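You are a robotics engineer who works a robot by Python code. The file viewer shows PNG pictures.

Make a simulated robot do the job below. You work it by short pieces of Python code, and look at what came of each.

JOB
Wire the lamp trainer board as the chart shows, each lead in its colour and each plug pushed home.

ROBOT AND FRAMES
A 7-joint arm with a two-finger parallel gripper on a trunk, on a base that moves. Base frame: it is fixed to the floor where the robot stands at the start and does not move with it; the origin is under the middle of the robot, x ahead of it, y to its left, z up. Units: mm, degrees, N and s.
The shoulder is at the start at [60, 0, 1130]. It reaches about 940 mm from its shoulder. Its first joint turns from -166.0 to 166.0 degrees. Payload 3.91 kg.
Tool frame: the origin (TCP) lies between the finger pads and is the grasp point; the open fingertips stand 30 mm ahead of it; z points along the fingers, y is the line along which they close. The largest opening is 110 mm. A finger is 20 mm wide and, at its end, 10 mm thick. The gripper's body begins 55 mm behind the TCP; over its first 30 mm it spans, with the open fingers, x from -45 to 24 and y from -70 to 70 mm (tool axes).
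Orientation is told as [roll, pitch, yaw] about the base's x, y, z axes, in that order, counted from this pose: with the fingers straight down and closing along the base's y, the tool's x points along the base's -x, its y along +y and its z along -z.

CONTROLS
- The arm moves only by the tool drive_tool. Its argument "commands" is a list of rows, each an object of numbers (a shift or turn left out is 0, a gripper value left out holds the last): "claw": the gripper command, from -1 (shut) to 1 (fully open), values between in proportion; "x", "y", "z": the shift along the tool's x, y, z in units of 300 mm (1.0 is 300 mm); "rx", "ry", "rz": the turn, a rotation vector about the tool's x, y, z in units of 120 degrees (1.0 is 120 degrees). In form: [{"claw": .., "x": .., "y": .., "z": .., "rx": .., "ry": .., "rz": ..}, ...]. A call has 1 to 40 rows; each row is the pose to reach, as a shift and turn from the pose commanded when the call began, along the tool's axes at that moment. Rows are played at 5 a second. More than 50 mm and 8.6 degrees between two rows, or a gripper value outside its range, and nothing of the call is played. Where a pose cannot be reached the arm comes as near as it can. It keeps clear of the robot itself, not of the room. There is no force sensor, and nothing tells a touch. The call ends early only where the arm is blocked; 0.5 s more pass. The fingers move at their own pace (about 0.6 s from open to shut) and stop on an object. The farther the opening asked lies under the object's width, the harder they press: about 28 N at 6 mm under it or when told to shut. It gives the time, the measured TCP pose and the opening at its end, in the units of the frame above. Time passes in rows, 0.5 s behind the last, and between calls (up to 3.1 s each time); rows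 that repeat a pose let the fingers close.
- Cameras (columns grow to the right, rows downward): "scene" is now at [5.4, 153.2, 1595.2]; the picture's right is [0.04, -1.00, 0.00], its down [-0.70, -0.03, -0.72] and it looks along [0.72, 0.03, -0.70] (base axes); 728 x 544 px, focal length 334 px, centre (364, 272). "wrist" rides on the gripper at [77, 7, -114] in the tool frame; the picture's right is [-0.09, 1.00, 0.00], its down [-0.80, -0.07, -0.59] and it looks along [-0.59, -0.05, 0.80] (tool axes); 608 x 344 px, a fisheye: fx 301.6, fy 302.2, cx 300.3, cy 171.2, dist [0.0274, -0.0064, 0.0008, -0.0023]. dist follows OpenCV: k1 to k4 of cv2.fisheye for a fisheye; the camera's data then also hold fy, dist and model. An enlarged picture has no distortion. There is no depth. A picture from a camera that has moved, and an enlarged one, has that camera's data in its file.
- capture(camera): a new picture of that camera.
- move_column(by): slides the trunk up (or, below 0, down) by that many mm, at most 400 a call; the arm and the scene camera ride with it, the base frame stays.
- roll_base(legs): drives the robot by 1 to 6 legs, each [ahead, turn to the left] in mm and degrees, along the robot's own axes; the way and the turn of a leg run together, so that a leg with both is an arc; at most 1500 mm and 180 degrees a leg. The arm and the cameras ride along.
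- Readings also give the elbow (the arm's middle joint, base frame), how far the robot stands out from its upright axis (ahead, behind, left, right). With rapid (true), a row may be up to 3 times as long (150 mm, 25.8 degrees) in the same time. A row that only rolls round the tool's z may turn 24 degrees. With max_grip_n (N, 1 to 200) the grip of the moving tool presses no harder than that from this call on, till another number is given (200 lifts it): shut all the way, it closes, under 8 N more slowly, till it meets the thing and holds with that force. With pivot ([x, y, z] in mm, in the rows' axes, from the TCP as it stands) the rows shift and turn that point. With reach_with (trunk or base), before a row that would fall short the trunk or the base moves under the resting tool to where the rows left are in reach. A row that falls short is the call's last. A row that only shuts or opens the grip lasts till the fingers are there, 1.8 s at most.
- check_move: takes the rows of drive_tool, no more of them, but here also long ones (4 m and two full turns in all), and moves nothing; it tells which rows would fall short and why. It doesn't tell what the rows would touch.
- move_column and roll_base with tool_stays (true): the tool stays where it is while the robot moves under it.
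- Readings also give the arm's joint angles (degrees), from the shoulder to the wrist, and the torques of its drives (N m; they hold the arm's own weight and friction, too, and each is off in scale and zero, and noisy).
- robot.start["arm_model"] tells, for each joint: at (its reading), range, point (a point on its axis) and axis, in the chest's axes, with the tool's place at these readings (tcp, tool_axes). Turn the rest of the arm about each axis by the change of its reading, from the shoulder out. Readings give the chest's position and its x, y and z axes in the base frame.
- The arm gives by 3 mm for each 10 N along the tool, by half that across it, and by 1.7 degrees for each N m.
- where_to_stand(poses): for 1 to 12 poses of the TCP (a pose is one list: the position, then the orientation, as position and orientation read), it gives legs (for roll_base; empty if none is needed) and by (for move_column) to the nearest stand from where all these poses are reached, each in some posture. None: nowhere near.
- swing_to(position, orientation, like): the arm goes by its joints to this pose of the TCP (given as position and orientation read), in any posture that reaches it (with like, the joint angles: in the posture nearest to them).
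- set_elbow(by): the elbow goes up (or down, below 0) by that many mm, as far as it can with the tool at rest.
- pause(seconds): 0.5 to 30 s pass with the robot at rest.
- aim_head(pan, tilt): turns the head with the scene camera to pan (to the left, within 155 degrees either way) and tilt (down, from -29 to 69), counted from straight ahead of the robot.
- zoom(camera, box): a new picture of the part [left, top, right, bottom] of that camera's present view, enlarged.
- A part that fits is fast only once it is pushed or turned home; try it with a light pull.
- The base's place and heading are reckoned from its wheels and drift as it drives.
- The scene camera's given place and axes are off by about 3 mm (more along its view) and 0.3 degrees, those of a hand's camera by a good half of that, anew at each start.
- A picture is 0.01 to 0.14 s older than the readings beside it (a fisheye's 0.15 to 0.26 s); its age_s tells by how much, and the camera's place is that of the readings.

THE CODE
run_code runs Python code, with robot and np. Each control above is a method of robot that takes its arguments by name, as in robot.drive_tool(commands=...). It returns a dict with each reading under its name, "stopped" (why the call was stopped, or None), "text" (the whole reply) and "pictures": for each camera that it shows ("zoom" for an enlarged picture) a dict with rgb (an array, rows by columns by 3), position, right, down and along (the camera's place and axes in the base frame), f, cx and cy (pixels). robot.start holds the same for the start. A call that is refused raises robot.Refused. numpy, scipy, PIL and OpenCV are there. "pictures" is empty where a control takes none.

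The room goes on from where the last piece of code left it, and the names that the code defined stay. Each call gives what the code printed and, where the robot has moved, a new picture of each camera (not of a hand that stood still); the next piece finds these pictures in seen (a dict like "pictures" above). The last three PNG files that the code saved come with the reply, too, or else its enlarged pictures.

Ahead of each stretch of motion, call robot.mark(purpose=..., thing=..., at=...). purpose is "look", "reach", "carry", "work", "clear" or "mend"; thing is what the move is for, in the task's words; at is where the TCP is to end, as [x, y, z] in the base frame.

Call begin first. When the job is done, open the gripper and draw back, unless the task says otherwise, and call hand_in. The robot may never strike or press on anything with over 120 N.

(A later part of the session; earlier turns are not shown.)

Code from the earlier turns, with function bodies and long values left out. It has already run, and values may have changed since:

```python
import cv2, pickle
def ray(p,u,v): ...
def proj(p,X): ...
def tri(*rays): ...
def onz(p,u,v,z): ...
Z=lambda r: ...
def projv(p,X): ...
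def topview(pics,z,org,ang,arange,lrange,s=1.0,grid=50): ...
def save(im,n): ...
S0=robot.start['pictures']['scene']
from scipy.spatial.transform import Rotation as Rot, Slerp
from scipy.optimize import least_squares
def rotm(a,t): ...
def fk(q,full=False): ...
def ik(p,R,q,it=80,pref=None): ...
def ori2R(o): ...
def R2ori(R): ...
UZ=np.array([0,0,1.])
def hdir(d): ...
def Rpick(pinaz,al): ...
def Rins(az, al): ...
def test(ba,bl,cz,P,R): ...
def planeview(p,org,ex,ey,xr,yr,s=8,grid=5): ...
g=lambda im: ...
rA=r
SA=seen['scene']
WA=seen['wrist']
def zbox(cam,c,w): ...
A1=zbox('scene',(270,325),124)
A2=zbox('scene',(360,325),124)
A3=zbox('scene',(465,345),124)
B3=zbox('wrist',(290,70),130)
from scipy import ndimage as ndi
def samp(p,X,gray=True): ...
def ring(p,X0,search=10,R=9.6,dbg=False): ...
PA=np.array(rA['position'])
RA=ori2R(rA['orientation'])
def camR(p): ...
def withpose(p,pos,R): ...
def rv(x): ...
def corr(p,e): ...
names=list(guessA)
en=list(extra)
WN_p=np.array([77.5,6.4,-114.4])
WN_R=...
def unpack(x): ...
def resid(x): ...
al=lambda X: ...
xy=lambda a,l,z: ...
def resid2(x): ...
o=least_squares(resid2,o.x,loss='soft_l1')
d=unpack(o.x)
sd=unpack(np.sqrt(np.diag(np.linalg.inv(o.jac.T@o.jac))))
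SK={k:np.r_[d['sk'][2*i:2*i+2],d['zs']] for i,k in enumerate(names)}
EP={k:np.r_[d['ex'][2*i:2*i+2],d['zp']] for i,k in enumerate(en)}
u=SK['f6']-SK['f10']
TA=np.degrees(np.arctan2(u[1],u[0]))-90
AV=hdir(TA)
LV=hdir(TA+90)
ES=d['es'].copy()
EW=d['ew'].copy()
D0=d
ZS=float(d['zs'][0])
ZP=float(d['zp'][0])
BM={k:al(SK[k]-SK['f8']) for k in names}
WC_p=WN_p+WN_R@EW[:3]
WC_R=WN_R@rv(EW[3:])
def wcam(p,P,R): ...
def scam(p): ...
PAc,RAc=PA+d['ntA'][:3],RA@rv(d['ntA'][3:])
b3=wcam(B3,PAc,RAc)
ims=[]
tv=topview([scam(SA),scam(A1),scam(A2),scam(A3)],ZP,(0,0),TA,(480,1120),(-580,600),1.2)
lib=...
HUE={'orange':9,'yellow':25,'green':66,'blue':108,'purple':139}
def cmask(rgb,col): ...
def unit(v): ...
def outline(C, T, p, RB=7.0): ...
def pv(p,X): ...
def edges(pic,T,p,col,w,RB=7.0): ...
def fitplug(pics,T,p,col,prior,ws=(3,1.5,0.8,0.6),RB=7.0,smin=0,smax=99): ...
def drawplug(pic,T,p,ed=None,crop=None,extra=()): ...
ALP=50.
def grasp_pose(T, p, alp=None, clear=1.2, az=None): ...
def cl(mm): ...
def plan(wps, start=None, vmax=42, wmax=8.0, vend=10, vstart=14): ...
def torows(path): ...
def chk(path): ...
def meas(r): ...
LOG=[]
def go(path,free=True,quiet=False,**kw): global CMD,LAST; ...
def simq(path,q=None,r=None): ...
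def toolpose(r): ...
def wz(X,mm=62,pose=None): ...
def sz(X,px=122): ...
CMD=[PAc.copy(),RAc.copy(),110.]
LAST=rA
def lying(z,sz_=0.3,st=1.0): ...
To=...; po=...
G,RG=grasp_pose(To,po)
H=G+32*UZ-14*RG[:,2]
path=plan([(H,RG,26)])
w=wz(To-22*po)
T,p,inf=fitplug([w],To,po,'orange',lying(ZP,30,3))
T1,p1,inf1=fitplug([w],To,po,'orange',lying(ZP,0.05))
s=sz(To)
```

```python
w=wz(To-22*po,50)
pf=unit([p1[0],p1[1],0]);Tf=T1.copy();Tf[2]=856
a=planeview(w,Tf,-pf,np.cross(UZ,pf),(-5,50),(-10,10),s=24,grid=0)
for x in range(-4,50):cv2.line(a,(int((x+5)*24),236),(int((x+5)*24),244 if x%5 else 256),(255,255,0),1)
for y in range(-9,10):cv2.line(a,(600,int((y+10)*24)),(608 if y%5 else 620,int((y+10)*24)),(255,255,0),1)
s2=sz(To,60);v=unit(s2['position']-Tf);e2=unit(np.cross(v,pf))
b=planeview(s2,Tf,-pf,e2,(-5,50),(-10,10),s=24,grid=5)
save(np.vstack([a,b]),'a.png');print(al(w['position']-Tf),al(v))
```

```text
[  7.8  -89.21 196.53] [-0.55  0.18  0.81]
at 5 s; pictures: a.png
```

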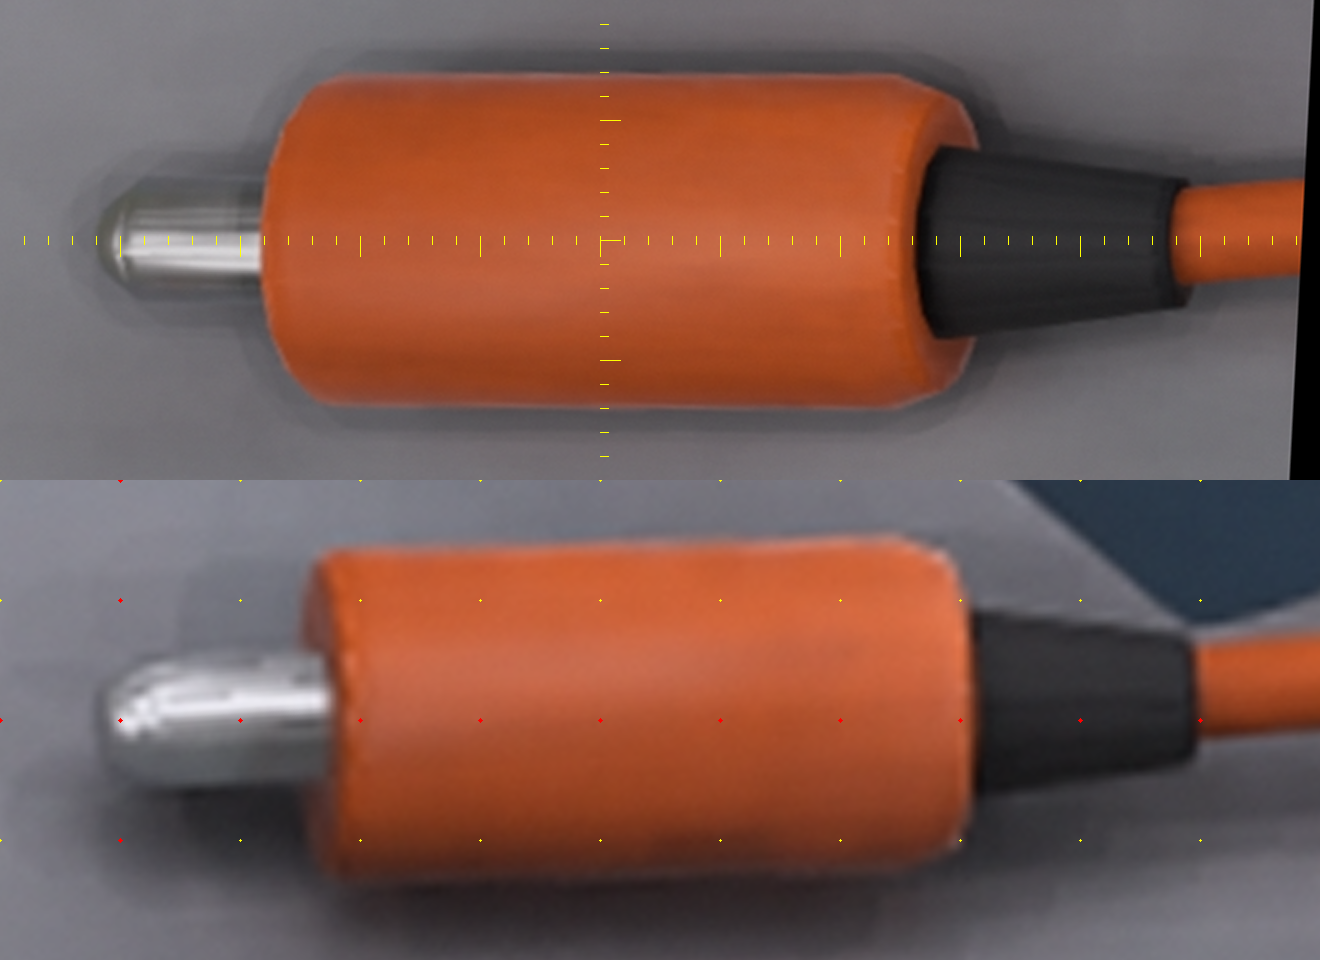

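```python
lib2=r'''
def outline(C,T,p,RB=6.95):
    F=T-9.5*p;v=C-F;vp=v-(v@p)*p;dist=np.linalg.norm(vp);e1=vp/dist;e2=np.cross(p,e1)
    ph=np.arccos(min(RB/dist,1));pts=[];nrm=[];kind=[]
    for sg in(1,-1):
        n=np.cos(ph)*e1+sg*np.sin(ph)*e2
        for s in np.arange(1.5,23.1,0.75):pts.append(F-s*p+RB*n);nrm.append(n);kind.append(0)
    front=(v@p)>0
    for t in np.radians(np.arange(-60,61,6)):
        n=(-1 if front else 1)*np.cos(t)*e1+np.sin(t)*e2
        if abs(np.sin(t))*RB>3.2 or not front:pts.append(F+(RB-0.55)*n);nrm.append(unit(p+0.5*n));kind.append(1)
    B=T-35.5*p;back=((C-B)@p)<0
    for t in np.radians(np.arange(-48,49,6)):
        n=(-1 if back else 1)*np.cos(t)*e1+np.sin(t)*e2
        if not back and abs((C-B)@p)/dist>0.15:pts.append(B+0.3*p+(RB-1.2)*n);nrm.append(-p);kind.append(2)
    return np.array(pts),np.array(nrm),np.array(kind)
def drawplug(pic,T,p,ed=None,crop=None,extra=()):
    im=(255*(pic['rgb']/255.)**0.8).astype(np.uint8).copy()
    a=unit(np.cross(p,pic['position']-T));b=np.cross(p,a);f=lambda X:tuple(int(round(x*16)) for x in proj(pic,X)-0.5)
    for s,r in((9.5,6.4),(35.5,5.8),(45.6,2.7),(2.5,2.5)):
        for t in np.radians(np.arange(0,360,15)):cv2.circle(im,f(T-s*p+r*(np.cos(t)*a+np.sin(t)*b)),8,(255,255,255) if s!=2.5 else (255,0,0),-1,cv2.LINE_AA,4)
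    cv2.circle(im,f(T),24,(255,0,0),-1,cv2.LINE_AA,4)
    if ed is not None:
        for e in ed[3][ed[5]]:cv2.circle(im,tuple(int(round(x*16)) for x in e-0.5),10,(0,255,255),-1,cv2.LINE_AA,4)
    for X in extra:cv2.circle(im,f(X),24,(255,0,255),-1,cv2.LINE_AA,4)
    return im
def grasp_pose(T,p,alp=None,clear=1.2,az=None):
    alp=ALP if alp is None else alp
    az=np.degrees(np.arctan2(p[1],p[0])) if az is None else az
    R=Rpick(az,alp);c=T-22.5*p-3.0*hdir(az)-(7-clear)*UZ
    return c-R@np.array([-10,0,30.]),R
def tocmd(P,R,pose=None):
    # a goal in measured space -> commanded space (keeps the present offset)
    Pm,Rm=pose or toolpose(LAST);return CMD[0]+(P-Pm),R@Rm.T@CMD[1]
def side(*ims):
    h=max(i.shape[0] for i in ims);return np.hstack([np.pad(i,((0,h-i.shape[0]),(0,0),(0,0))) for i in ims])
'''
exec(lib2);ZP=855.4
T,p,inf=fitplug([w],T1+p1,p1,'orange',lying(ZP,30,3));print('free',al(T),al(p),inf['n'],inf['inl'],inf['med'])
T,p,inf=fitplug([w],T1+p1,p1,'orange',lying(ZP,0.05,2));print(al(T),al(p),inf['n'],inf['inl'],inf['med'])
G,RG=grasp_pose(T,p);Gc,RGc=tocmd(G,RG)
r=go(plan([(Gc+6*UZ,RGc,26),(Gc,RGc,26)],vmax=30,vend=6)+[(Gc,RGc,0)])
print(r['joint torques'])
Pm,Rm=toolpose(r);Th,ph=Rm.T@(T-Pm),Rm.T@p;print('expected in hand',Th,ph)
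w=wz(T-20*p,55)
def held(Th,ph,P,R,sy=0.5,sa=3,st=4,sp=3):
    def f(T,p):
        t,q=R.T@(T-P),R.T@p;m=t-22*q;m0=Th-22*ph
        return np.array([m[1]/sy,np.degrees(q[1])/sa,np.degrees(np.cross(ph,q)[1])/st,(m-m0)[0]/sp,(m-m0)[2]/sp])
    return f
T2,p2,inf=fitplug([w],T,p,'orange',held(Th,ph,Pm,Rm));print(Rm.T@(T2-Pm),Rm.T@p2,inf['n'],inf['inl'],inf['med'])
save(side(drawplug(w,T2,p2,inf['ed'][0]),drawplug(sz(T,70),T2,p2)),'a.png')
```

```text
free [648.24 -39.34 853.29] [ 0.03  1.   -0.03] 79 78 0.027013493857449836
[648.31 -39.95 854.72] [ 0.03  1.   -0.03] 79 78 0.0342536613537429
t 7.0 at [645.11 -82.68 876.8 ] err [-1.14 -1.3   0.67] rot [0.3  0.02 0.26] open 12.6 q [29.4, 54.3, 3.6, 104.7, 50.6, 59.1, 23.7] chest z 1130.8
[-0.29, -15.84, 0.65, -6.05, 0.44, 0.05, -0.12]
expected in hand [10.35  1.99 47.04] [0.61 0.   0.79]
[ 7.77 -0.71 54.83] [0.67 0.01 0.74] 79 55 0.09352730271595071
at 7 s; pictures: scene, wrist, a.png
```

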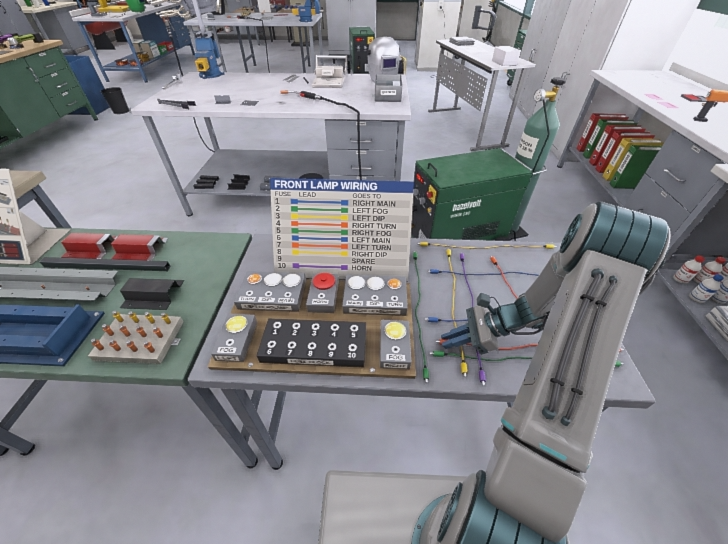

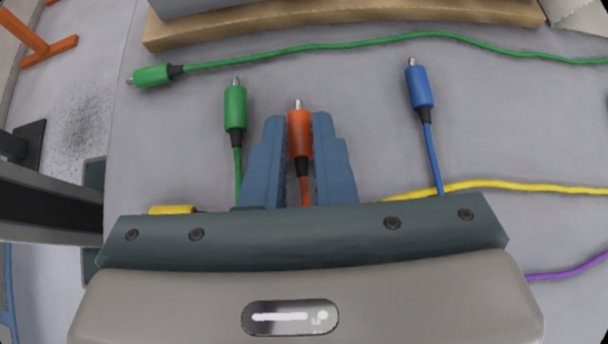

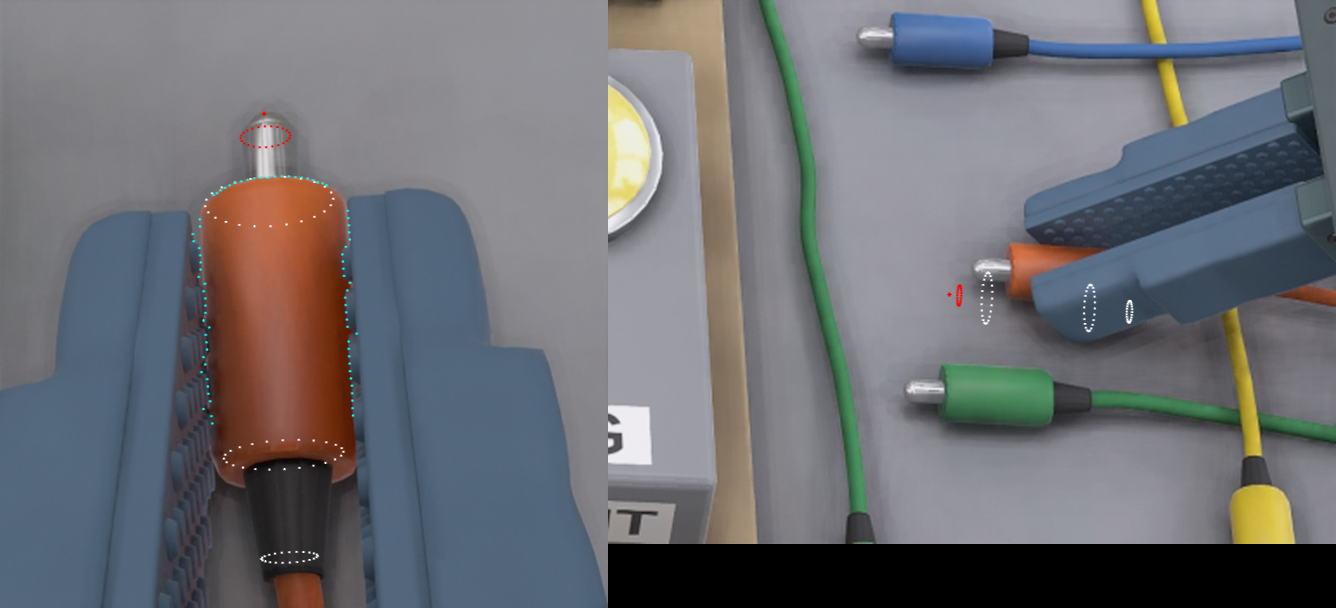

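```python
lib3=r'''
def arcedges(pic,X,ax,col,w,sc,inside):
    # colour edge along the image direction ax; inside=+1: plug colour lies behind (against ax)
    uv=pv(pic,X);st=0.5;ts=np.arange(-(w+1.0)*sc,(w+1.0)*sc,st);n=ax*inside;Q=(uv[:,None]+ts[None,:,None]*n-0.5).astype(np.float32)
    im=pic.setdefault('_f',pic['rgb'].astype(np.float32));mk=pic.setdefault('_m'+col,cmask(pic['rgb'],col).astype(np.float32))
    pr=cv2.remap(im,Q[...,0],Q[...,1],cv2.INTER_LINEAR,borderMode=cv2.BORDER_REPLICATE);mm=cv2.remap(mk,Q[...,0],Q[...,1],cv2.INTER_LINEAR)
    ch=pr-pr.mean(2,keepdims=True);gr=np.linalg.norm(ndi.gaussian_filter1d(ch,2.0,axis=1,order=1),axis=2);k=max(int(0.7*sc/st),5)
    s=gr*np.roll(mm,k,1)*(1-0.7*np.roll(mm,-k,1));s[:,:k+1]=0;s[:,-k-1:]=0
    j=s.argmax(1);return uv+ts[j][:,None]*n,s.max(1)>0.4
def fitheld(pic,T,p,col,prior,use=(0,1,2,3),ws=(3.5,1.5,0.7)):
    T=np.array(T,float);p=unit(p);C=pic['position']
    for w in ws:
        v=C-T;e1=unit(v-(v@p)*p);e2=np.cross(p,e1);sc=pic['f']/((T-20*p-C)@pic['along']);ax=unit(proj(pic,T)-proj(pic,T-20*p))
        rg=lambda s,r,tm,sg=1:np.array([T-s*p+r*(sg*np.cos(t)*e1+np.sin(t)*e2) for t in np.radians(np.linspace(-tm,tm,11))])
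        F=[]
        for i,(X,ins) in enumerate(((rg(9.5,6.4,50),1),(rg(35.5,4.0,45),-1),(rg(45.6,2.0,35),1))):
            E,ok=arcedges(pic,X,ax,col,w,sc,ins)
            if i+1 in use:F.append((X[ok],E[ok],np.tile(ax,(ok.sum(),1)),0.15))
        X,N,kind,E,n,ok,_=edges(pic,T,p,col,min(w,1.5),6.7);m=(kind==0).sum()//2;both=ok[:m]&ok[m:2*m]
        F.append((((X[:m]+X[m:2*m])/2)[both],((E[:m]+E[m:2*m])/2)[both],n[:m][both],0.25))
        a=e1;b=e2;M=T-22*p
        def pose(x):
            R=rv(a*x[3]+b*x[4]);return M+x[:3]+22*R@p,R@p,R
        def res(x):
            T2,p2,R=pose(x)
            return np.r_[np.concatenate([np.arcsinh(((pv(pic,(X-M)@R.T+M+x[:3])-E)*n).sum(1)/sc/s/(w/0.7))*0.6 for X,E,n,s in F if len(X)]),prior(T2,p2)]
        o=least_squares(res,np.zeros(5));T,p,R=pose(o.x)
    rs=[round(float(np.median(((pv(pic,(X-M)@R.T+M+o.x[:3])-E)*n).sum(1))/sc),2) if len(X) else None for X,E,n,s in F]
    EE=np.vstack([f[1] for f in F]);return T,p,dict(res=rs,n=[len(f[0]) for f in F],ed=[(0,0,0,EE,0,np.ones(len(EE),bool))])
'''
exec(lib3)
Th0,ph0=Th.copy(),ph.copy()
for sp,st_ in((0.3,0.3),(0.3,5),(10,0.3),(10,5)):
    T2,p2,inf=fitheld(w,T,p,'orange',held(Th0,ph0,Pm,Rm,sy=2,sp=sp,st=st_));print(sp,st_,Rm.T@(T2-Pm),Rm.T@p2,al(T2),al(p2),inf['res'],inf['n'])
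def flat(z,tilt,sz_=0.1,st=0.3): return lambda T,p:np.array([((T-22*p)[2]-z)/sz_,(np.degrees(p[2])-tilt)/st])
T2,p2,inf=fitheld(w,T,p,'orange',flat(ZP,-1.7));print(Rm.T@(T2-Pm),Rm.T@p2,al(T2),al(p2),inf['res'],inf['n'])
s=sz(T,60)
cs=[Pm+Rm@[sx*9.7,sy*6.95,30] for sx in(-1,1) for sy in(-1,1)]
save(side(drawplug(w,T2,p2,inf['ed'][0],extra=cs),drawplug(s,T2,p2,extra=cs)),'a.png')
print(al(Pm),al(CMD[0]),al(meas(LAST)[0]))
```

```text
0.3 0.3 [10.55 -0.36 46.74] [0.62 0.   0.79] [645.95 -39.98 855.06] [ 0.03  1.   -0.03] [-0.16, 0.09, 0.07, 0.01] [11, 11, 11, 29]
0.3 5 [11.13 -0.38 46.57] [ 0.64 -0.    0.77] [645.94 -39.75 855.61] [0.03 1.   0.01] [-0.01, -0.02, -0.02, 0.0] [11, 11, 11, 29]
10 0.3 [11.17 -0.35 45.68] [ 0.62 -0.    0.79] [645.95 -40.41 856.22] [ 0.03  1.   -0.03] [-0.01, 0.04, -0.06, 0.02] [11, 11, 11, 29]
10 5 [11.22 -0.38 46.2 ] [ 0.64 -0.    0.77] [645.94 -39.98 855.92] [ 0.03  1.   -0.  ] [-0.01, -0.0, -0.02, 0.0] [11, 11, 11, 29]
[10.44 -0.29 46.92] [0.62 0.01 0.79] [646.03 -39.93 854.86] [ 0.03  1.   -0.03] [-0.19, 0.08, 0.07, 0.02] [11, 11, 11, 29]
[645.11 -82.68 876.8 ] [645.91 -81.78 876.33] [645.11 -82.68 876.8 ]
at 7 s; pictures: a.png
```

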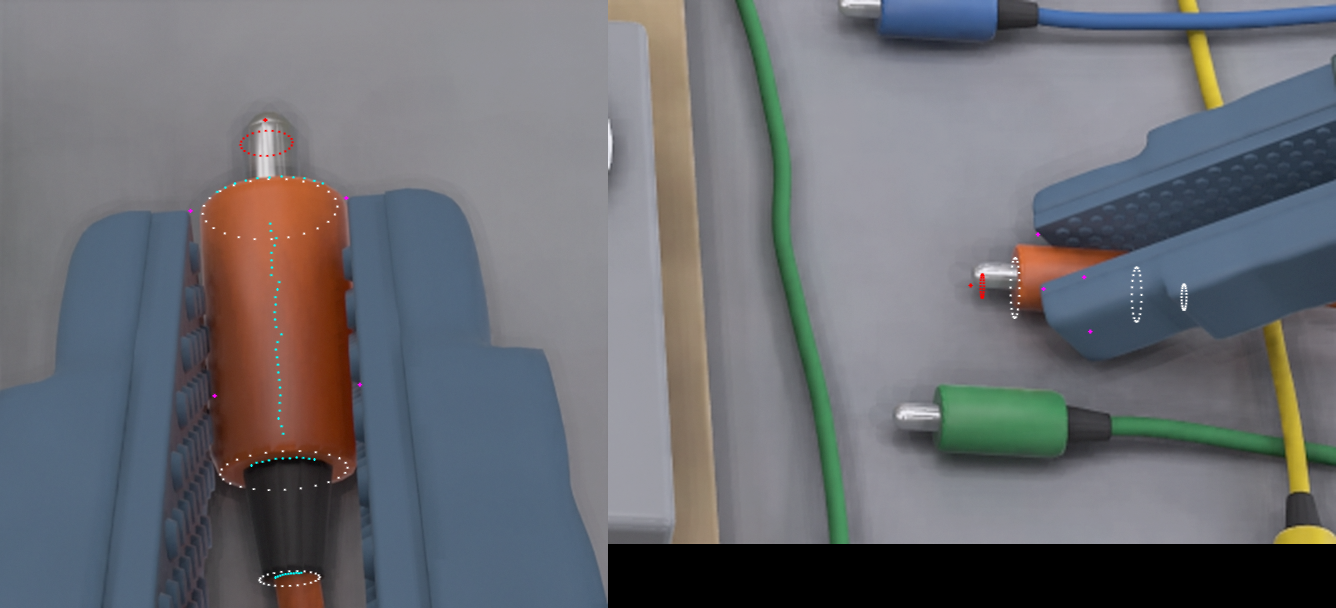

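```python
def crop(im,c,hw,hh,k):
    x0,y0=int(c[0]-hw),int(c[1]-hh);pad=np.pad(im,((300,300),(300,300),(0,0)))
    return cv2.resize(pad[y0+300:y0+300+2*hh,x0+300:x0+300+2*hw],None,fx=k,fy=k,interpolation=cv2.INTER_CUBIC),np.array([x0,y0])
c=proj(s,T2-15*p2);im,o0=crop(g(s['rgb']),c,110,100,4)
for X in cs+[T2,T2-9.5*p2]:
    uv=(proj(s,X)-o0)*4;print(uv);cv2.circle(im,tuple(int(x) for x in uv),3,(255,0,0),-1)
save(im,'a.png')
print('px per mm: up',(proj(s,T2+UZ)-proj(s,T2))*4,'ahead',(proj(s,T2+AV)-proj(s,T2))*4)
```

```text
[641.17 570.28]
[616.72 352.98]
[454.54 399.48]
[431.93 181.7 ]
[162.7  385.79]
[339.91 395.49]
px per mm: up [  2.74 -10.44] ahead [ -1.9  -15.61]
at 7 s; pictures: a.png
```

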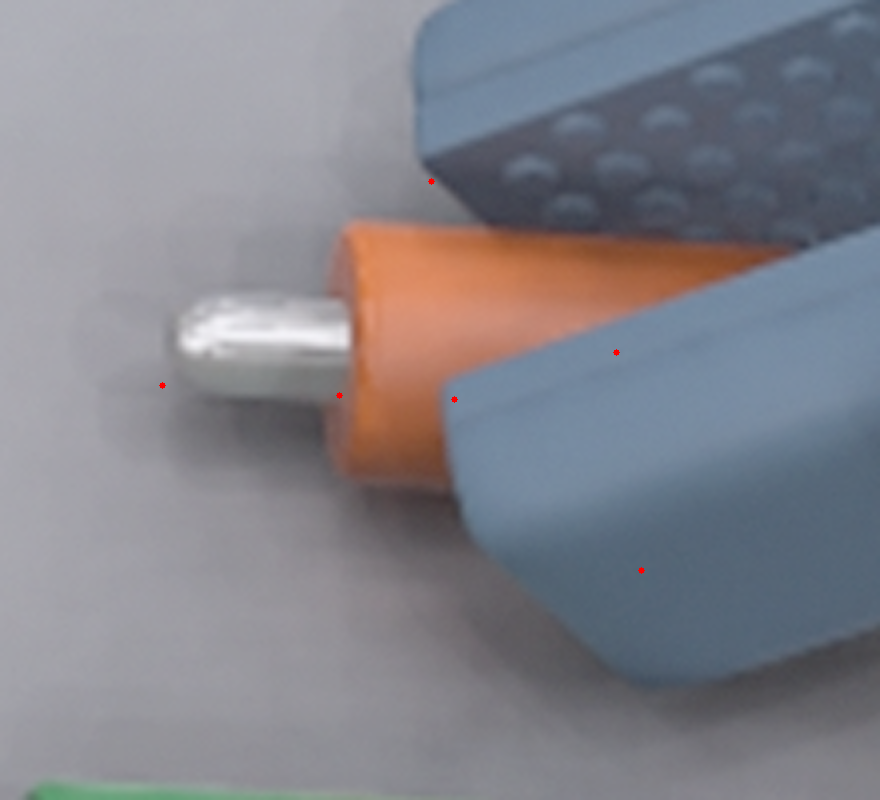

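```python
lib4=r'''
def align(a,b):
    c=np.cross(a,b);s=np.linalg.norm(c)
    return np.eye(3) if s<1e-9 else rotm(c/s,np.arctan2(s,a@b))
def ins_pose(X,az,Th,ph):
    # pose with the pin tip at X and the plug upright; az in table axes
    R=Rins(TA+az,np.degrees(np.arctan2(ph[2],ph[0])));R=align(R@ph,-UZ)@R
    return X-R@Th,R
def mid(Ra,Rb,f): return Slerp([0,1],Rot.from_matrix([Ra,Rb]))(f).as_matrix()
def tipwp(X,R,o=0): return (X-R@HT,R,o)
'''
exec(lib4);ZP=856.2
HT=np.array([11.4,-0.3,45.4]);HP=unit([0.625,0,0.78])
tip0=CMD[0]+CMD[1]@HT;S=SK['rturn']
for az in(-75,-45,0):
    Ph,Rh=ins_pose(S+8*UZ,az,HT,HP)
    path=plan([tipwp(tip0+55*UZ,mid(CMD[1],Rh,0.1)),tipwp(0.45*tip0+0.55*S+85*UZ,mid(CMD[1],Rh,0.65)),tipwp(S+40*UZ,Rh),(Ph,Rh,0)])
    chk(path);print(simq(path)[::3].round(0))
```

```text
16 rows: every row is in reach
[[ 29.  52.   3. 106.  50.  58.  25.   0.]
 [ 18.  36.  -1. 112.  42.  50.  37.   0.]
 [ -4.  29. -10. 110.  22.  41.  63.   0.]
 [-27.  34. -21. 103.  -3.  42.  92.   0.]
 [-42.  48. -29.  90. -18.  51. 109.   0.]
 [-43.  53. -29.  89. -20.  49. 114.   0.]]
17 rows: every row is in reach
[[ 29.  52.   3. 106.  50.  58.  24.   0.]
 [ 20.  37.   1. 112.  42.  50.  29.   0.]
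 [  4.  29.  -4. 113.  28.  38.  42.   0.]
 [-19.  28. -15. 112.   4.  29.  64.   0.]
 [-43.  38. -31. 107. -19.  26.  87.   0.]
 [-52.  48. -38. 107. -27.  22.  97.   0.]]
19 rows: every row is in reach
[[ 29.  52.   4. 106.  50.  58.  23.   0.]
 [ 24.  39.   3. 110.  43.  53.  19.   0.]
 [ 16.  31.   3. 113.  37.  42.  14.   0.]
 [  6.  27.   3. 115.  29.  28.  10.   0.]
 [ -6.  26.  -2. 118.  18.  12.   9.   0.]
 [-23.  31. -14. 121.  11.  -6.   7.   0.]
 [-23.  36. -12. 122.  11. -15.   5.   0.]]
at 7 s; pictures: scene, wrist
```

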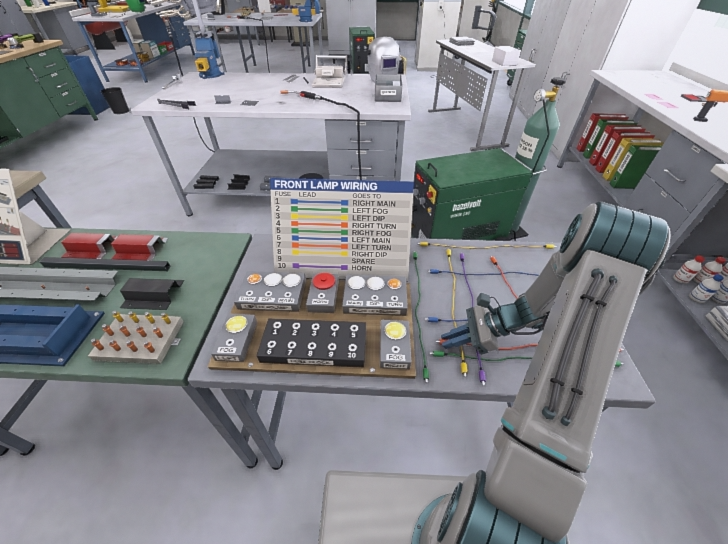

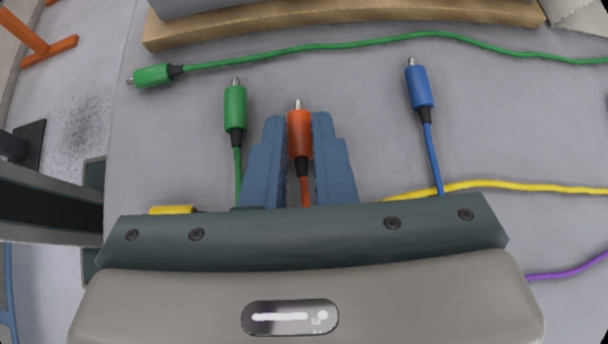

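```python
lib5=r'''
def locate(target,pose=None,maxd=125):
    # hand pose from the socket rings that the hand camera sees
    P,R=pose or toolpose(LAST);w0=wcam(WA,P,R);obs=[]
    for k in sorted(SK,key=lambda k:np.linalg.norm(SK[k]-SK[target])):
        if np.linalg.norm(SK[k]-SK[target])>maxd or k in DONE:continue
        uv=proj(w0,SK[k])
        if not(40<uv[0]<570 and 12<uv[1]<200):continue
        pic=wz(SK[k],60,(P,R));o=ring(pic,SK[k],5)
        if o and o['sc']>0.55 and o['n']>=30 and abs(o['r']-9.55)<0.3 and o['res']<0.2:obs.append((k,pic,o))
    def res(x):
        out=[]
        for k,pic,o in obs:
            c=wcam(pic,P+x[:3],rv(x[3:])@R);X=onz(c,*o['uv'],SK[k][2]);dd=np.linalg.norm(SK[k]-c['position'])
            out+=list((proj(c,SK[k])-o['uv'])*dd/c['f']/0.06)+[(o['r']*(c['position'][2]-SK[k][2])/(pic['position'][2]-SK[k][2])-9.52)/0.08]
        return np.r_[out,x[:3]/1.0,x[3:]/0.2]
    o=least_squares(res,np.zeros(6),loss='soft_l1')
    print('rings',[(k,round(ob['r'],2),ob['n']) for k,_,ob in obs],'fix',al(o.x[:3]),al(o.x[3:]),'rms',np.sqrt(np.mean(o.fun**2)).round(2))
    return P+o.x[:3],rv(o.x[3:])@R
def inhand(col,pose,Th,ph,sp=1.0,st=1.5,use=(0,1,2,3)):
    P,R=pose;w=wz(P+R@(Th-14*ph),72,pose)
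    T,p,inf=fitheld(w,P+R@Th,R@ph,col,held(Th,ph,P,R,sy=2,sp=sp,st=st),use=use)
    print('in hand',R.T@(T-P),R.T@p,'moved',R.T@(T-P)-Th,inf['res'],inf['n'])
    return R.T@(T-P),R.T@p,w,inf
def hover_look(k,col,**kw):
    global POSE,HT2,HP2
    POSE=locate(k);P,R=POSE;HT2,HP2,w,inf=inhand(col,POSE,HT,HP,**kw);T=P+R@HT2;p=R@HP2
    print('tip - socket',al(T-SK[k]),'tilt',np.degrees(al(p)[:2]))
    save(side(drawplug(w,T,p,inf['ed'][0],extra=[SK[k]]),drawplug(sz(SK[k],150),T,p,extra=[SK[k]])),'a.png')
'''
exec(lib5);DONE={}
Ph,Rh=ins_pose(S+8*UZ,-15,HT,HP)
path=plan([tipwp(tip0+55*UZ,mid(CMD[1],Rh,0.1)),tipwp(0.45*tip0+0.55*S+85*UZ,mid(CMD[1],Rh,0.65)),tipwp(S+40*UZ,Rh),(Ph,Rh,0)],vmax=36,wmax=7)
robot.mark(purpose='carry',thing='orange lead to RIGHT TURN',at=Ph.round().tolist())
r=go(path);print(r['joint torques'])
hover_look('rturn','orange')
```

```text
t 11.8 at [739.09  73.09 948.1 ] err [ 1.58 -1.95 -1.24] rot [-0.2  -0.15 -0.23] open 12.6 q [-46.9, 43.4, -36.9, 118.9, 0.7, -7.2, 40.3] chest z 1130.8
[0.87, -14.66, -4.86, -6.17, 0.05, -0.84, -0.16]
rings [('rturn', np.float64(9.56), 60), ('rdip', np.float64(9.51), 60), ('rmain', np.float64(9.51), 60)] fix [ 0.87  1.04 -0.47] [ 0.07  0.08 -0.03] rms 0.45
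in hand [11.26 -0.17 45.7 ] [ 0.62 -0.01  0.78] moved [-0.14  0.13  0.3 ] [0.02, 0.02, -0.02, -0.02] [11, 11, 11, 12]
tip - socket [ 2.8  -1.05  6.18] tilt [ 0.07 -0.51]
at 12 s; pictures: scene, wrist, a.png
```

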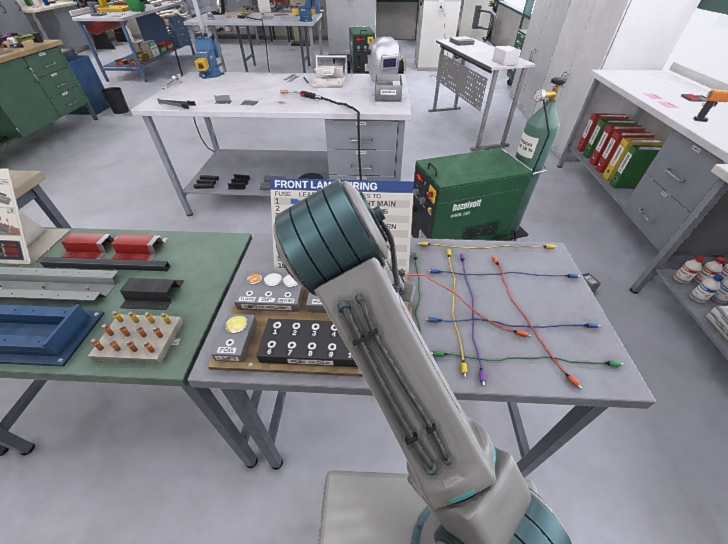

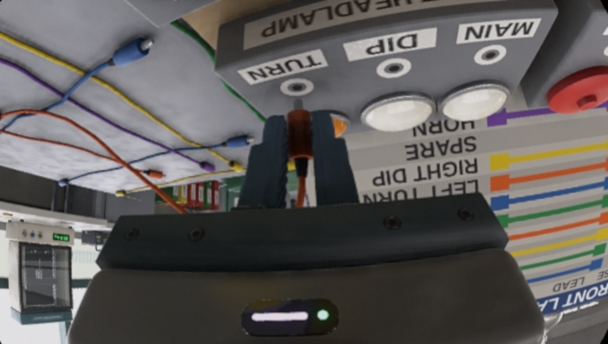

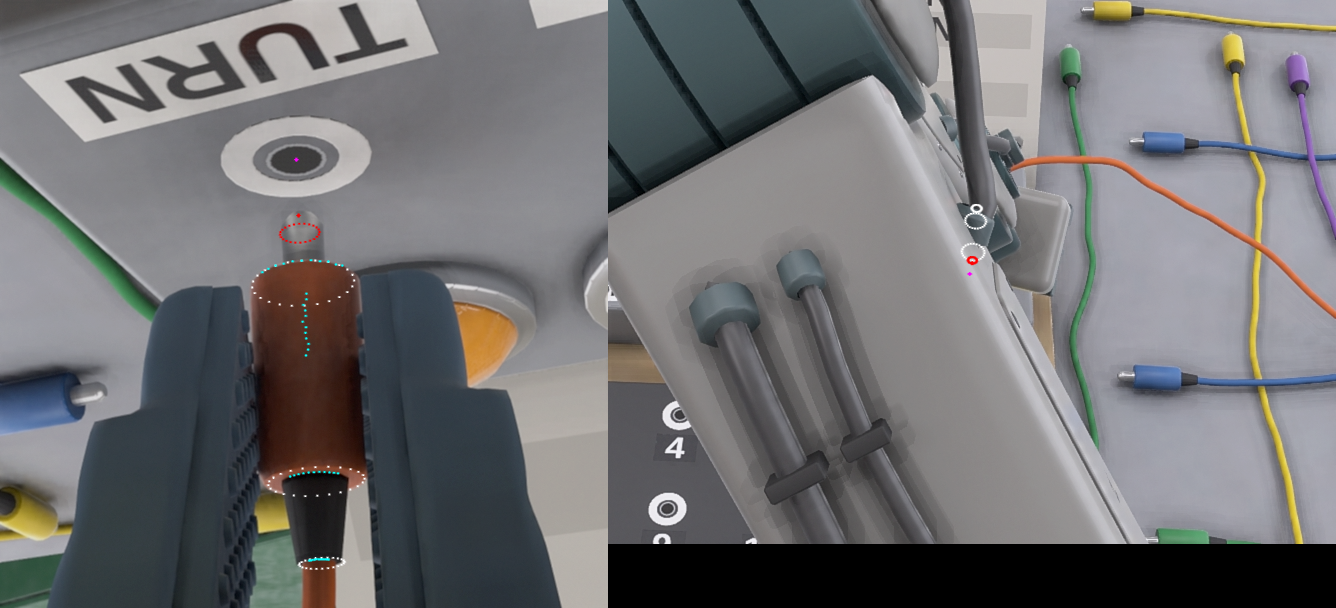

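```python
def push(k,over=2.0,thing=None):
    global HT,HP,CH
    P,R=POSE;T=P+R@HT2;d=SK[k]-T;HT,HP=HT2,HP2
    Rn=align(R@HP,-UZ);Rc=Rn@CMD[1] if np.degrees(np.arccos(-(R@HP)[2]))>1.2 else CMD[1]
    base=CMD[0]+CMD[1]@HT+d-Rc@HT;CH=base-9.5*UZ
    h0=min(3.0,-d[2]-0.5)
    hs=[h0,1.0,-2.5,-6.5,-9.5-over*0.5,-9.5-over]
    robot.mark(purpose='work',thing=thing or 'plug into '+k,at=CH.round().tolist())
    return go([(base+h*UZ,Rc,0) for h in hs],free=False)
def seat_look(k,col,name='a.png'):
    global POSE,HT2,HP2
    POSE=locate(k);P,R=POSE;HT2,HP2,w,inf=inhand(col,POSE,HT,HP,sp=1.5,st=2);T=P+R@HT2;p=R@HP2
    print('front face - socket',al(T-9.5*p-SK[k]),'tilt',np.degrees(al(p)[:2]),'torques',LAST['joint torques'])
    w2=wz(SK[k]+3*UZ,32,POSE)
    save(side(drawplug(w,T,p,inf['ed'][0],extra=[SK[k]]),g(w2['rgb'])),name)
r=push('rturn',2.0,'orange plug into RIGHT TURN')
seat_look('rturn','orange')
```

```text
t 13.3 at [733.54  75.36 937.2 ] err [-1.65 -0.14  5.91] rot [-0.25 -0.8  -0.2 ] open 12.6 q [-47.6, 45.4, -37.1, 119.4, 1.9, -9.4, 40.9] chest z 1130.9
rings [('rdip', np.float64(9.63), 60), ('rmain', np.float64(9.63), 60)] fix [ 2.65 -0.28 -0.8 ] [-0.   -0.02 -0.12] rms 0.83
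in hand [11.08 -0.5  46.29] [ 0.63 -0.01  0.78] moved [-0.18 -0.33  0.59] [-0.02, 0.07, -0.06, 0.04] [11, 11, 11, 29]
front face - socket [-0.04 -0.65  4.4 ] tilt [ 0.32 -0.49] torques [-1.29, -10.04, -1.57, -2.87, 0.05, 0.27, -0.04]
at 13 s; pictures: scene, wrist, a.png
```

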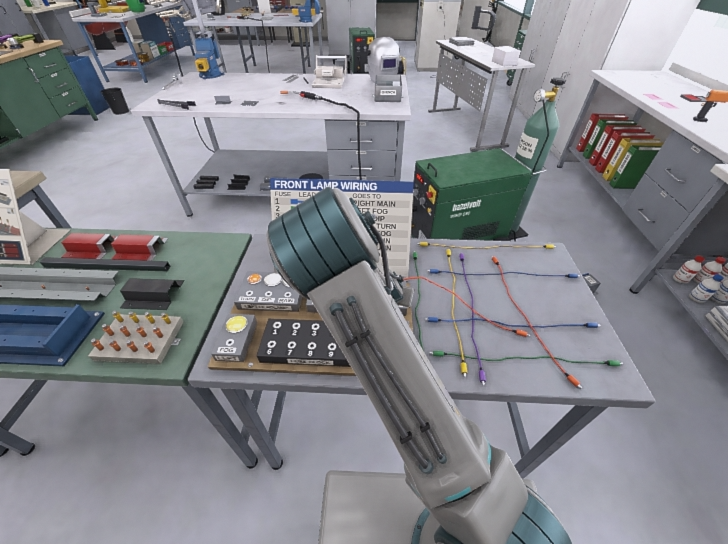

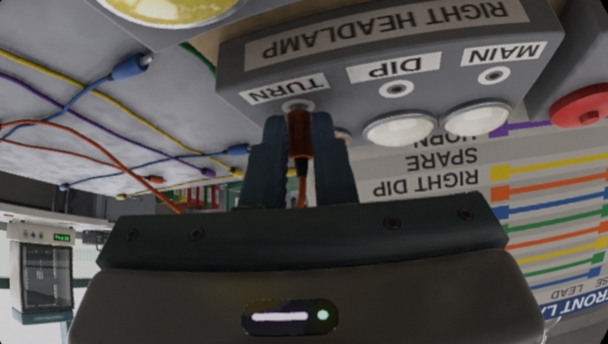

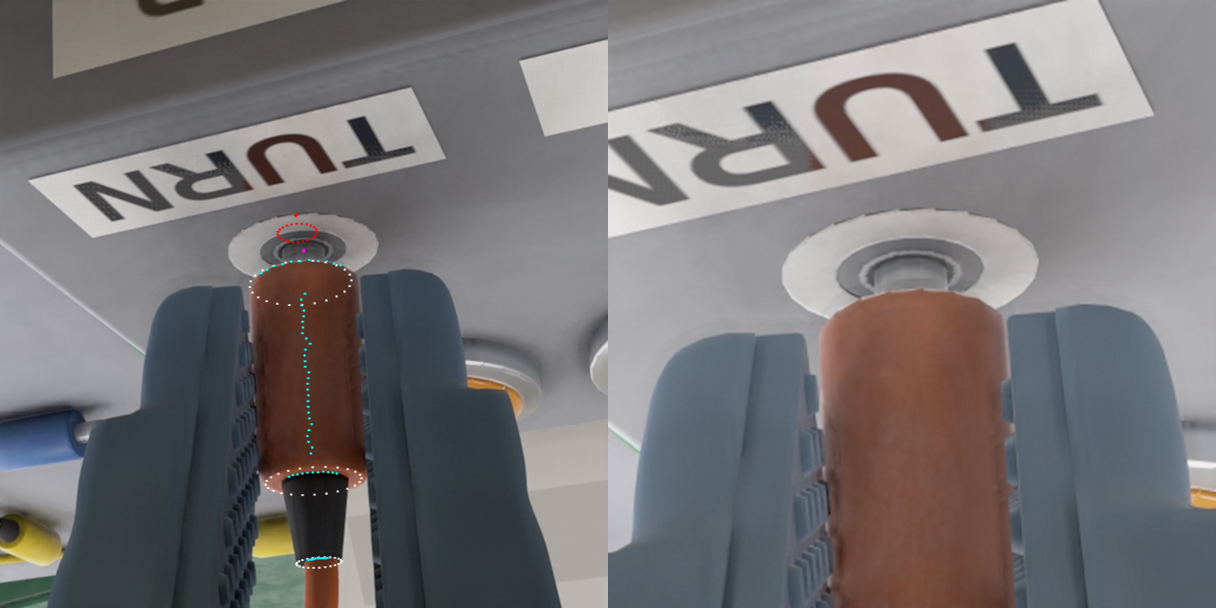

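```python
c0=CMD[0].copy()
r=go([(c0-h*UZ,CMD[1],0) for h in(2.5,5,7)],free=False)
seat_look('rturn','orange')
```

```text
t 14.0 at [734.66  75.43 931.7 ] err [-0.53 -0.08  7.41] rot [-0.42 -0.86 -0.23] open 12.6 q [-47.6, 46.1, -37.0, 119.4, 2.3, -10.0, 41.0] chest z 1129.6
rings [('rdip', np.float64(9.5), 60), ('rmain', np.float64(9.46), 60)] fix [ 1.39 -0.28  0.09] [ 0.14  0.02 -0.18] rms 0.54
in hand [10.76 -0.48 46.58] [ 0.63 -0.    0.78] moved [-0.5  -0.31  0.89] [-0.0, 0.04, -0.05, 0.01] [11, 11, 11, 29]
front face - socket [ 0.18 -0.72 -0.23] tilt [ 0.69 -0.54] torques [-1.44, -7.55, 0.65, -0.74, -0.06, 1.28, 0.03]
at 14 s; pictures: scene, wrist, a.png
```

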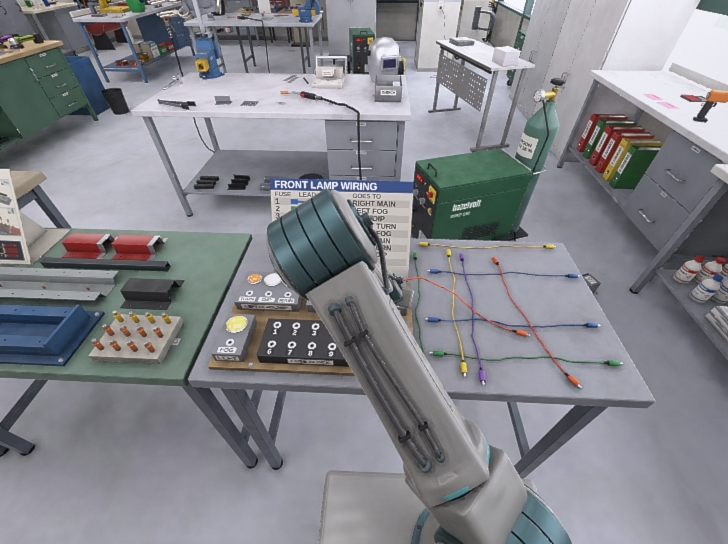

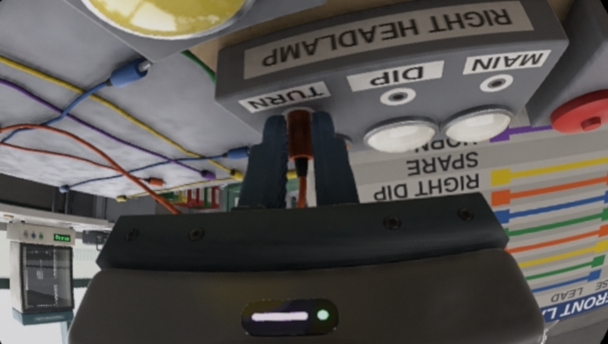

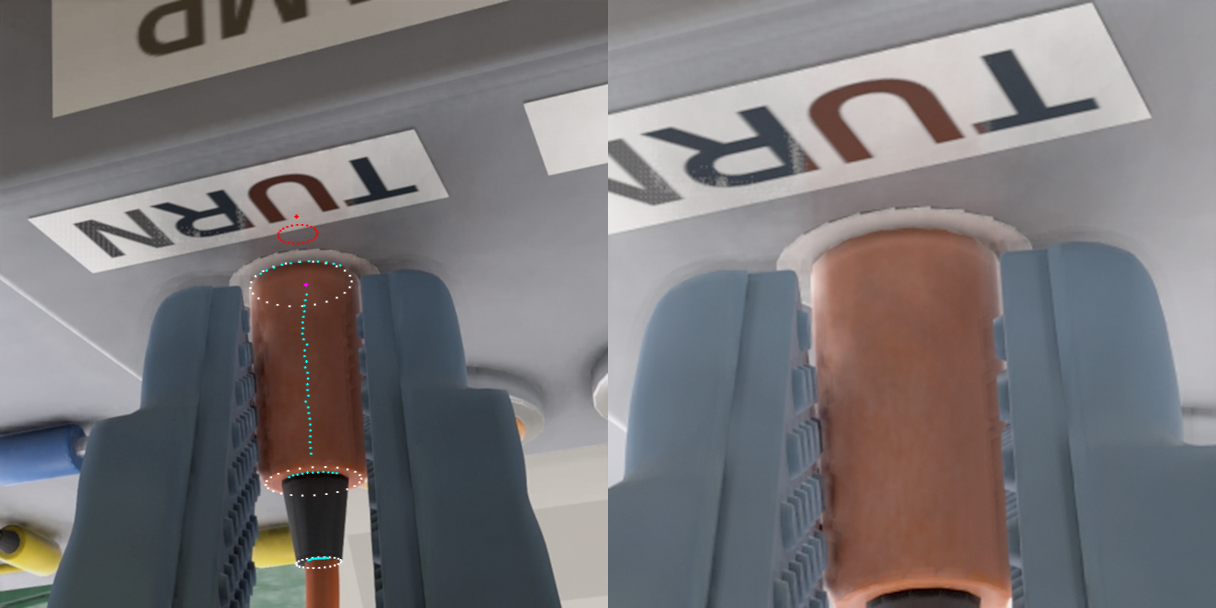

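```python
r=go([(CMD[0]-3*UZ,CMD[1],0)],free=False)
seat_look('rturn','orange')
s=sz(xy(700,-270,856),122);save(s['rgb'],'b.png')
```

```text
t 14.6 at [734.47  75.5  931.5 ] err [-0.71  0.   10.21] rot [-0.23 -1.32 -0.27] open 12.6 q [-47.8, 46.4, -37.1, 119.5, 2.6, -10.6, 41.1] chest z 1129.6
rings [('rdip', np.float64(9.51), 60), ('rmain', np.float64(9.5), 60)] fix [ 1.51 -0.35 -0.01] [ 0.02  0.02 -0.1 ] rms 0.48
in hand [10.76 -0.38 46.44] [ 0.62 -0.    0.78] moved [-0.5  -0.21  0.74] [0.06, 0.03, -0.06, 0.04] [11, 11, 11, 29]
front face - socket [ 0.29 -0.56 -0.26] tilt [ 1.36 -0.32] torques [-1.27, -4.06, 2.95, 1.84, -0.22, 2.77, -0.01]
at 15 s; pictures: scene, wrist, a.png, b.png
```

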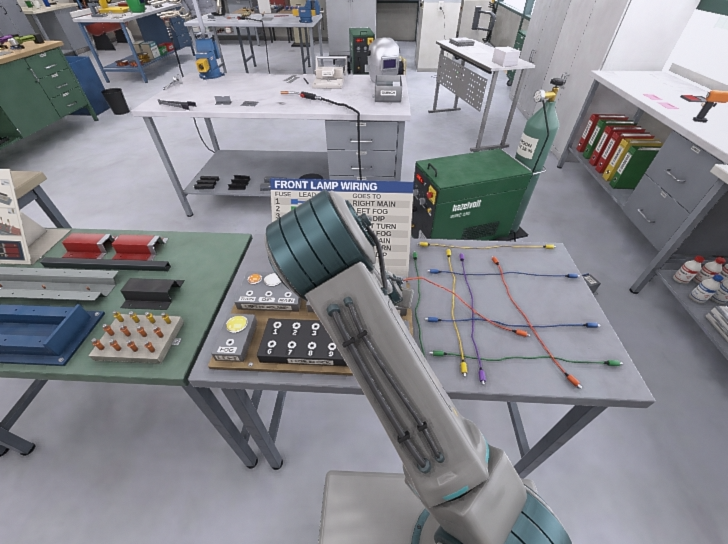

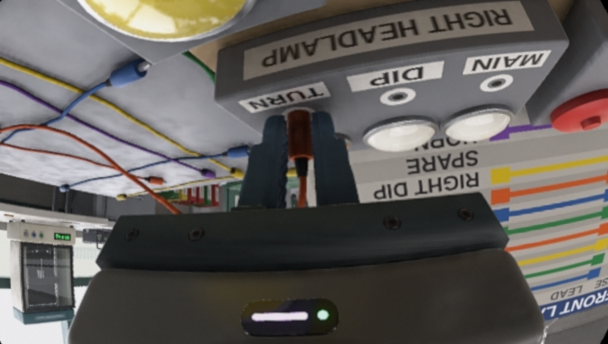

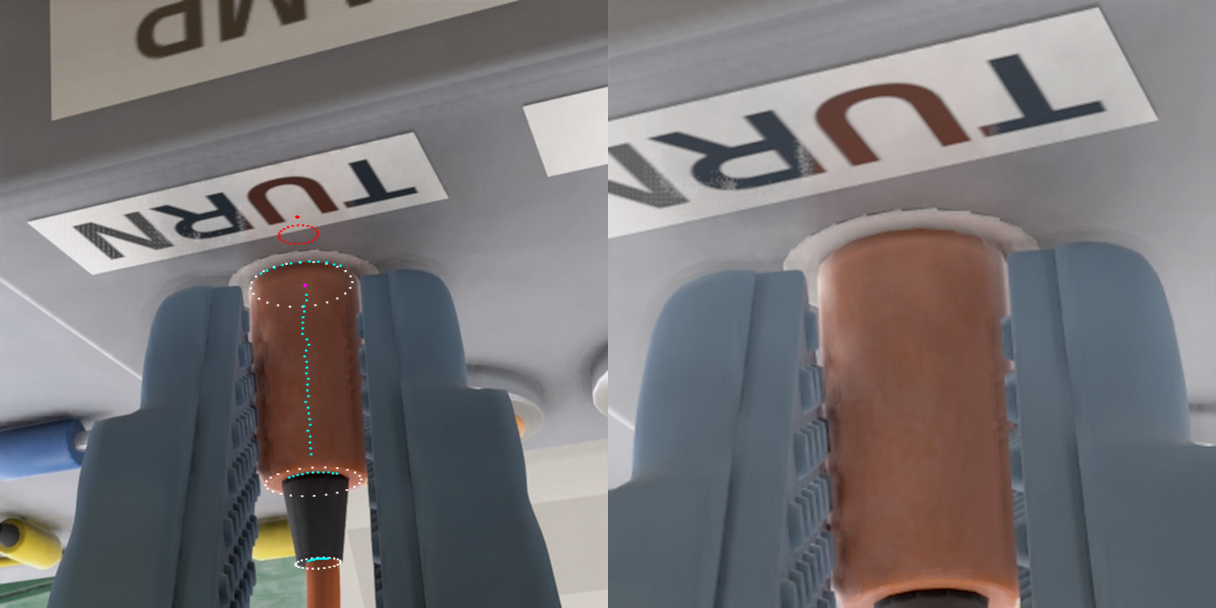

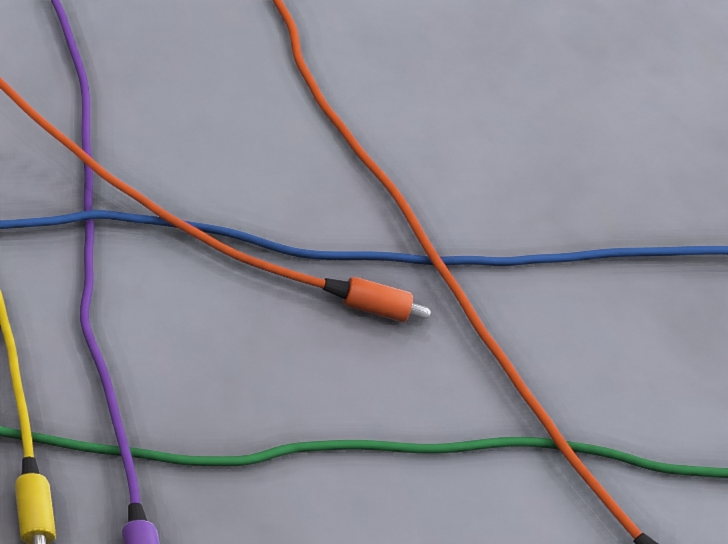

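```python
Rb=rv([0,0,D0['base'][2]]);tb=np.r_[D0['base'][:2],0]
def s0cam(p):
    q=scam(p);return withpose(p,Rb@q['position']+tb,Rb@camR(q))
for a_,b_ in(((128,201),(270,180)),((283,173),(412,180))):
    X,e=tri(ray(s0cam(S0),*a_),ray(scam(SA),*b_));print('chart top',al(X),e)
lib6=r'''
def boxpts(x,y,z,st=8):
    g=[np.linspace(a,b,max(int((b-a)/st)+1,2)) for a,b in(x,y,z)];G=np.stack(np.meshgrid(*g),-1).reshape(-1,3)
    m=np.zeros(len(G),bool)
    for i,(a,b) in enumerate((x,y,z)):m|=np.isclose(G[:,i],a)|np.isclose(G[:,i],b)
    return G[m]
_th=np.radians(np.arange(0,360,15))
HANDP={'body':np.vstack([boxpts((-45,24),(-66,66),(-85,-55)),boxpts((-30,28),(-66,66),(-112,-85))]),
 'wrist':np.array([[r*np.cos(t),r*np.sin(t),z] for z,r in((-115,45),(-135,45),(-160,50),(-185,55),(-205,60),(-235,55)) for t in _th]),
 'cam':boxpts((-19,19),(-19,19),(-36,2))@WC_R.T+WC_p}
def handpts(o):
    h=max(o,13)/2;d=dict(HANDP)
    d['fing']=np.vstack([boxpts((-10,10),(h,h+10),(0,30),5),boxpts((-10,10),(-h-10,-h),(0,30),5),boxpts((-10,10),(h,h+16),(-55,0)),boxpts((-10,10),(-h-16,-h),(-55,0))]);return d
def obstacles():
    c=al(SK['f8']);a0,l0=c[0],c[1];B=lambda a,b,l,m,z,z0=800:(np.array([a0+a,l0+l,z0]),np.array([a0+b,l0+m,z]))
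    O={'table':B(-88,490,-810,295,ZP-7,815),'board':B(-52,270,-258,258,ZS-36),'fuse':B(-30,80,-128,128,ZS),'lfog':B(-30,92,168,242,ZS),'rfog':B(-30,92,-242,-168,ZS),'lamps':B(128,255,-240,240,ZS),
     'domes':B(190,250,-230,230,ZS+14),'horn':B(185,255,-34,34,ZS+28),'ldome':B(28,88,175,235,ZS+14),'rdome':B(28,88,-235,-175,ZS+14)}
    for i in range(6):O['chart%d'%i]=B(270+i*CHS*40,400,-248,248,ZP+40*(i+1))
    for k in DONE:
        s=al(SK[k]);O['plug '+k]=(s-[7,7,0],s+[7,7,38])
    return O
def clear(path,skip=(),thr=14):
    O=obstacles();out={};M=np.array([AV,LV,UZ])
    for i,(P,R,o) in enumerate(path):
        for n,pts in handpts(o).items():
            X=(pts@R.T+P)@M.T
            for k,(lo,hi) in O.items():
                if k in skip:continue
                d=np.linalg.norm(np.maximum(np.maximum(lo-X,X-hi),0),axis=1).min()
                if d<thr and d<out.get((n,k),(99,))[0]:out[(n,k)]=(round(float(d),1),i)
    print('close:',out)
def release_rows(o=25):
    # unload, then open
    P=CMD[0]+UZ*(meas(LAST)[0][2]-CMD[0][2]-0.5);return [(P,CMD[1],0),(P,CMD[1],0),(P,CMD[1],o),(P+1.0*UZ,CMD[1],o)]
def lyingfit(pic,tip,neck,col,z=None,szz=0.05,st=1.5):
    z=ZP if z is None else z
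    T=onz(pic,*tip,z);p=unit(T-onz(pic,*neck,z));T,p,inf=fitplug([pic],T,p,col,lying(z,szz,st));print('plug',al(T),al(p),inf['n'],inf['inl'],round(inf['med'],3));return T,p
def hoverpose(T,p,alp=None,az=None):
    G,RG=grasp_pose(T,p,alp,az=az);return G+32*UZ-14*RG[:,2],RG
def show(path,step=3):
    t=robot.check_move(commands=torows(path[:40]))['text'];print(len(path),'rows:',t);print(simq(path)[::-1][::step][::-1].round(0))
'''
exec(lib6);CHS=0.3
DONE['rturn']='orange'
To,po=lyingfit(s,(431,313),(325,284),'orange')
H,RG=hoverpose(To,po)
rel=release_rows();P1,R1,_=rel[-1]
wps=[(P1-45*R1[:,2]+10*UZ,R1,26),(xy(680,-60,1050),mid(R1,RG,0.45),26),(H+55*UZ+15*LV,mid(R1,RG,0.93),26),(H,RG,26)]
path=rel+plan(wps,start=rel[-1]);clear(path,skip=('plug rturn',));show(path)
```

```text
chart top [ 961.96  424.95 1140.34] [1.8, 1.8]
chart top [1128.12   14.97 1056.73] [2.0, 2.0]
plug [ 679.03 -293.82  856.45] [-0.32 -0.95  0.01] 79 51 0.072
close: {('fing', 'lamps'): (2.5, 0)}
23 rows: every row is in reach
[[-46.  46. -35. 119.   3.  -9.  39.   0.]
 [-48.  44. -36. 120.   6.  -8.  36.   0.]
 [-48.  31. -37. 121.  -3.   8.  27.   0.]
 [-25.  23. -21. 116. -13.  30.   5.   0.]
 [-11.  27. -14. 108. -20.  46. -16.   0.]
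 [ -3.  36. -11. 100. -30.  55. -32.   0.]
 [ -1.  47. -12.  94. -43.  59. -43.   0.]
 [  0.  55. -11.  92. -49.  58. -42.   0.]]
at 15 s; pictures: scene, wrist
```

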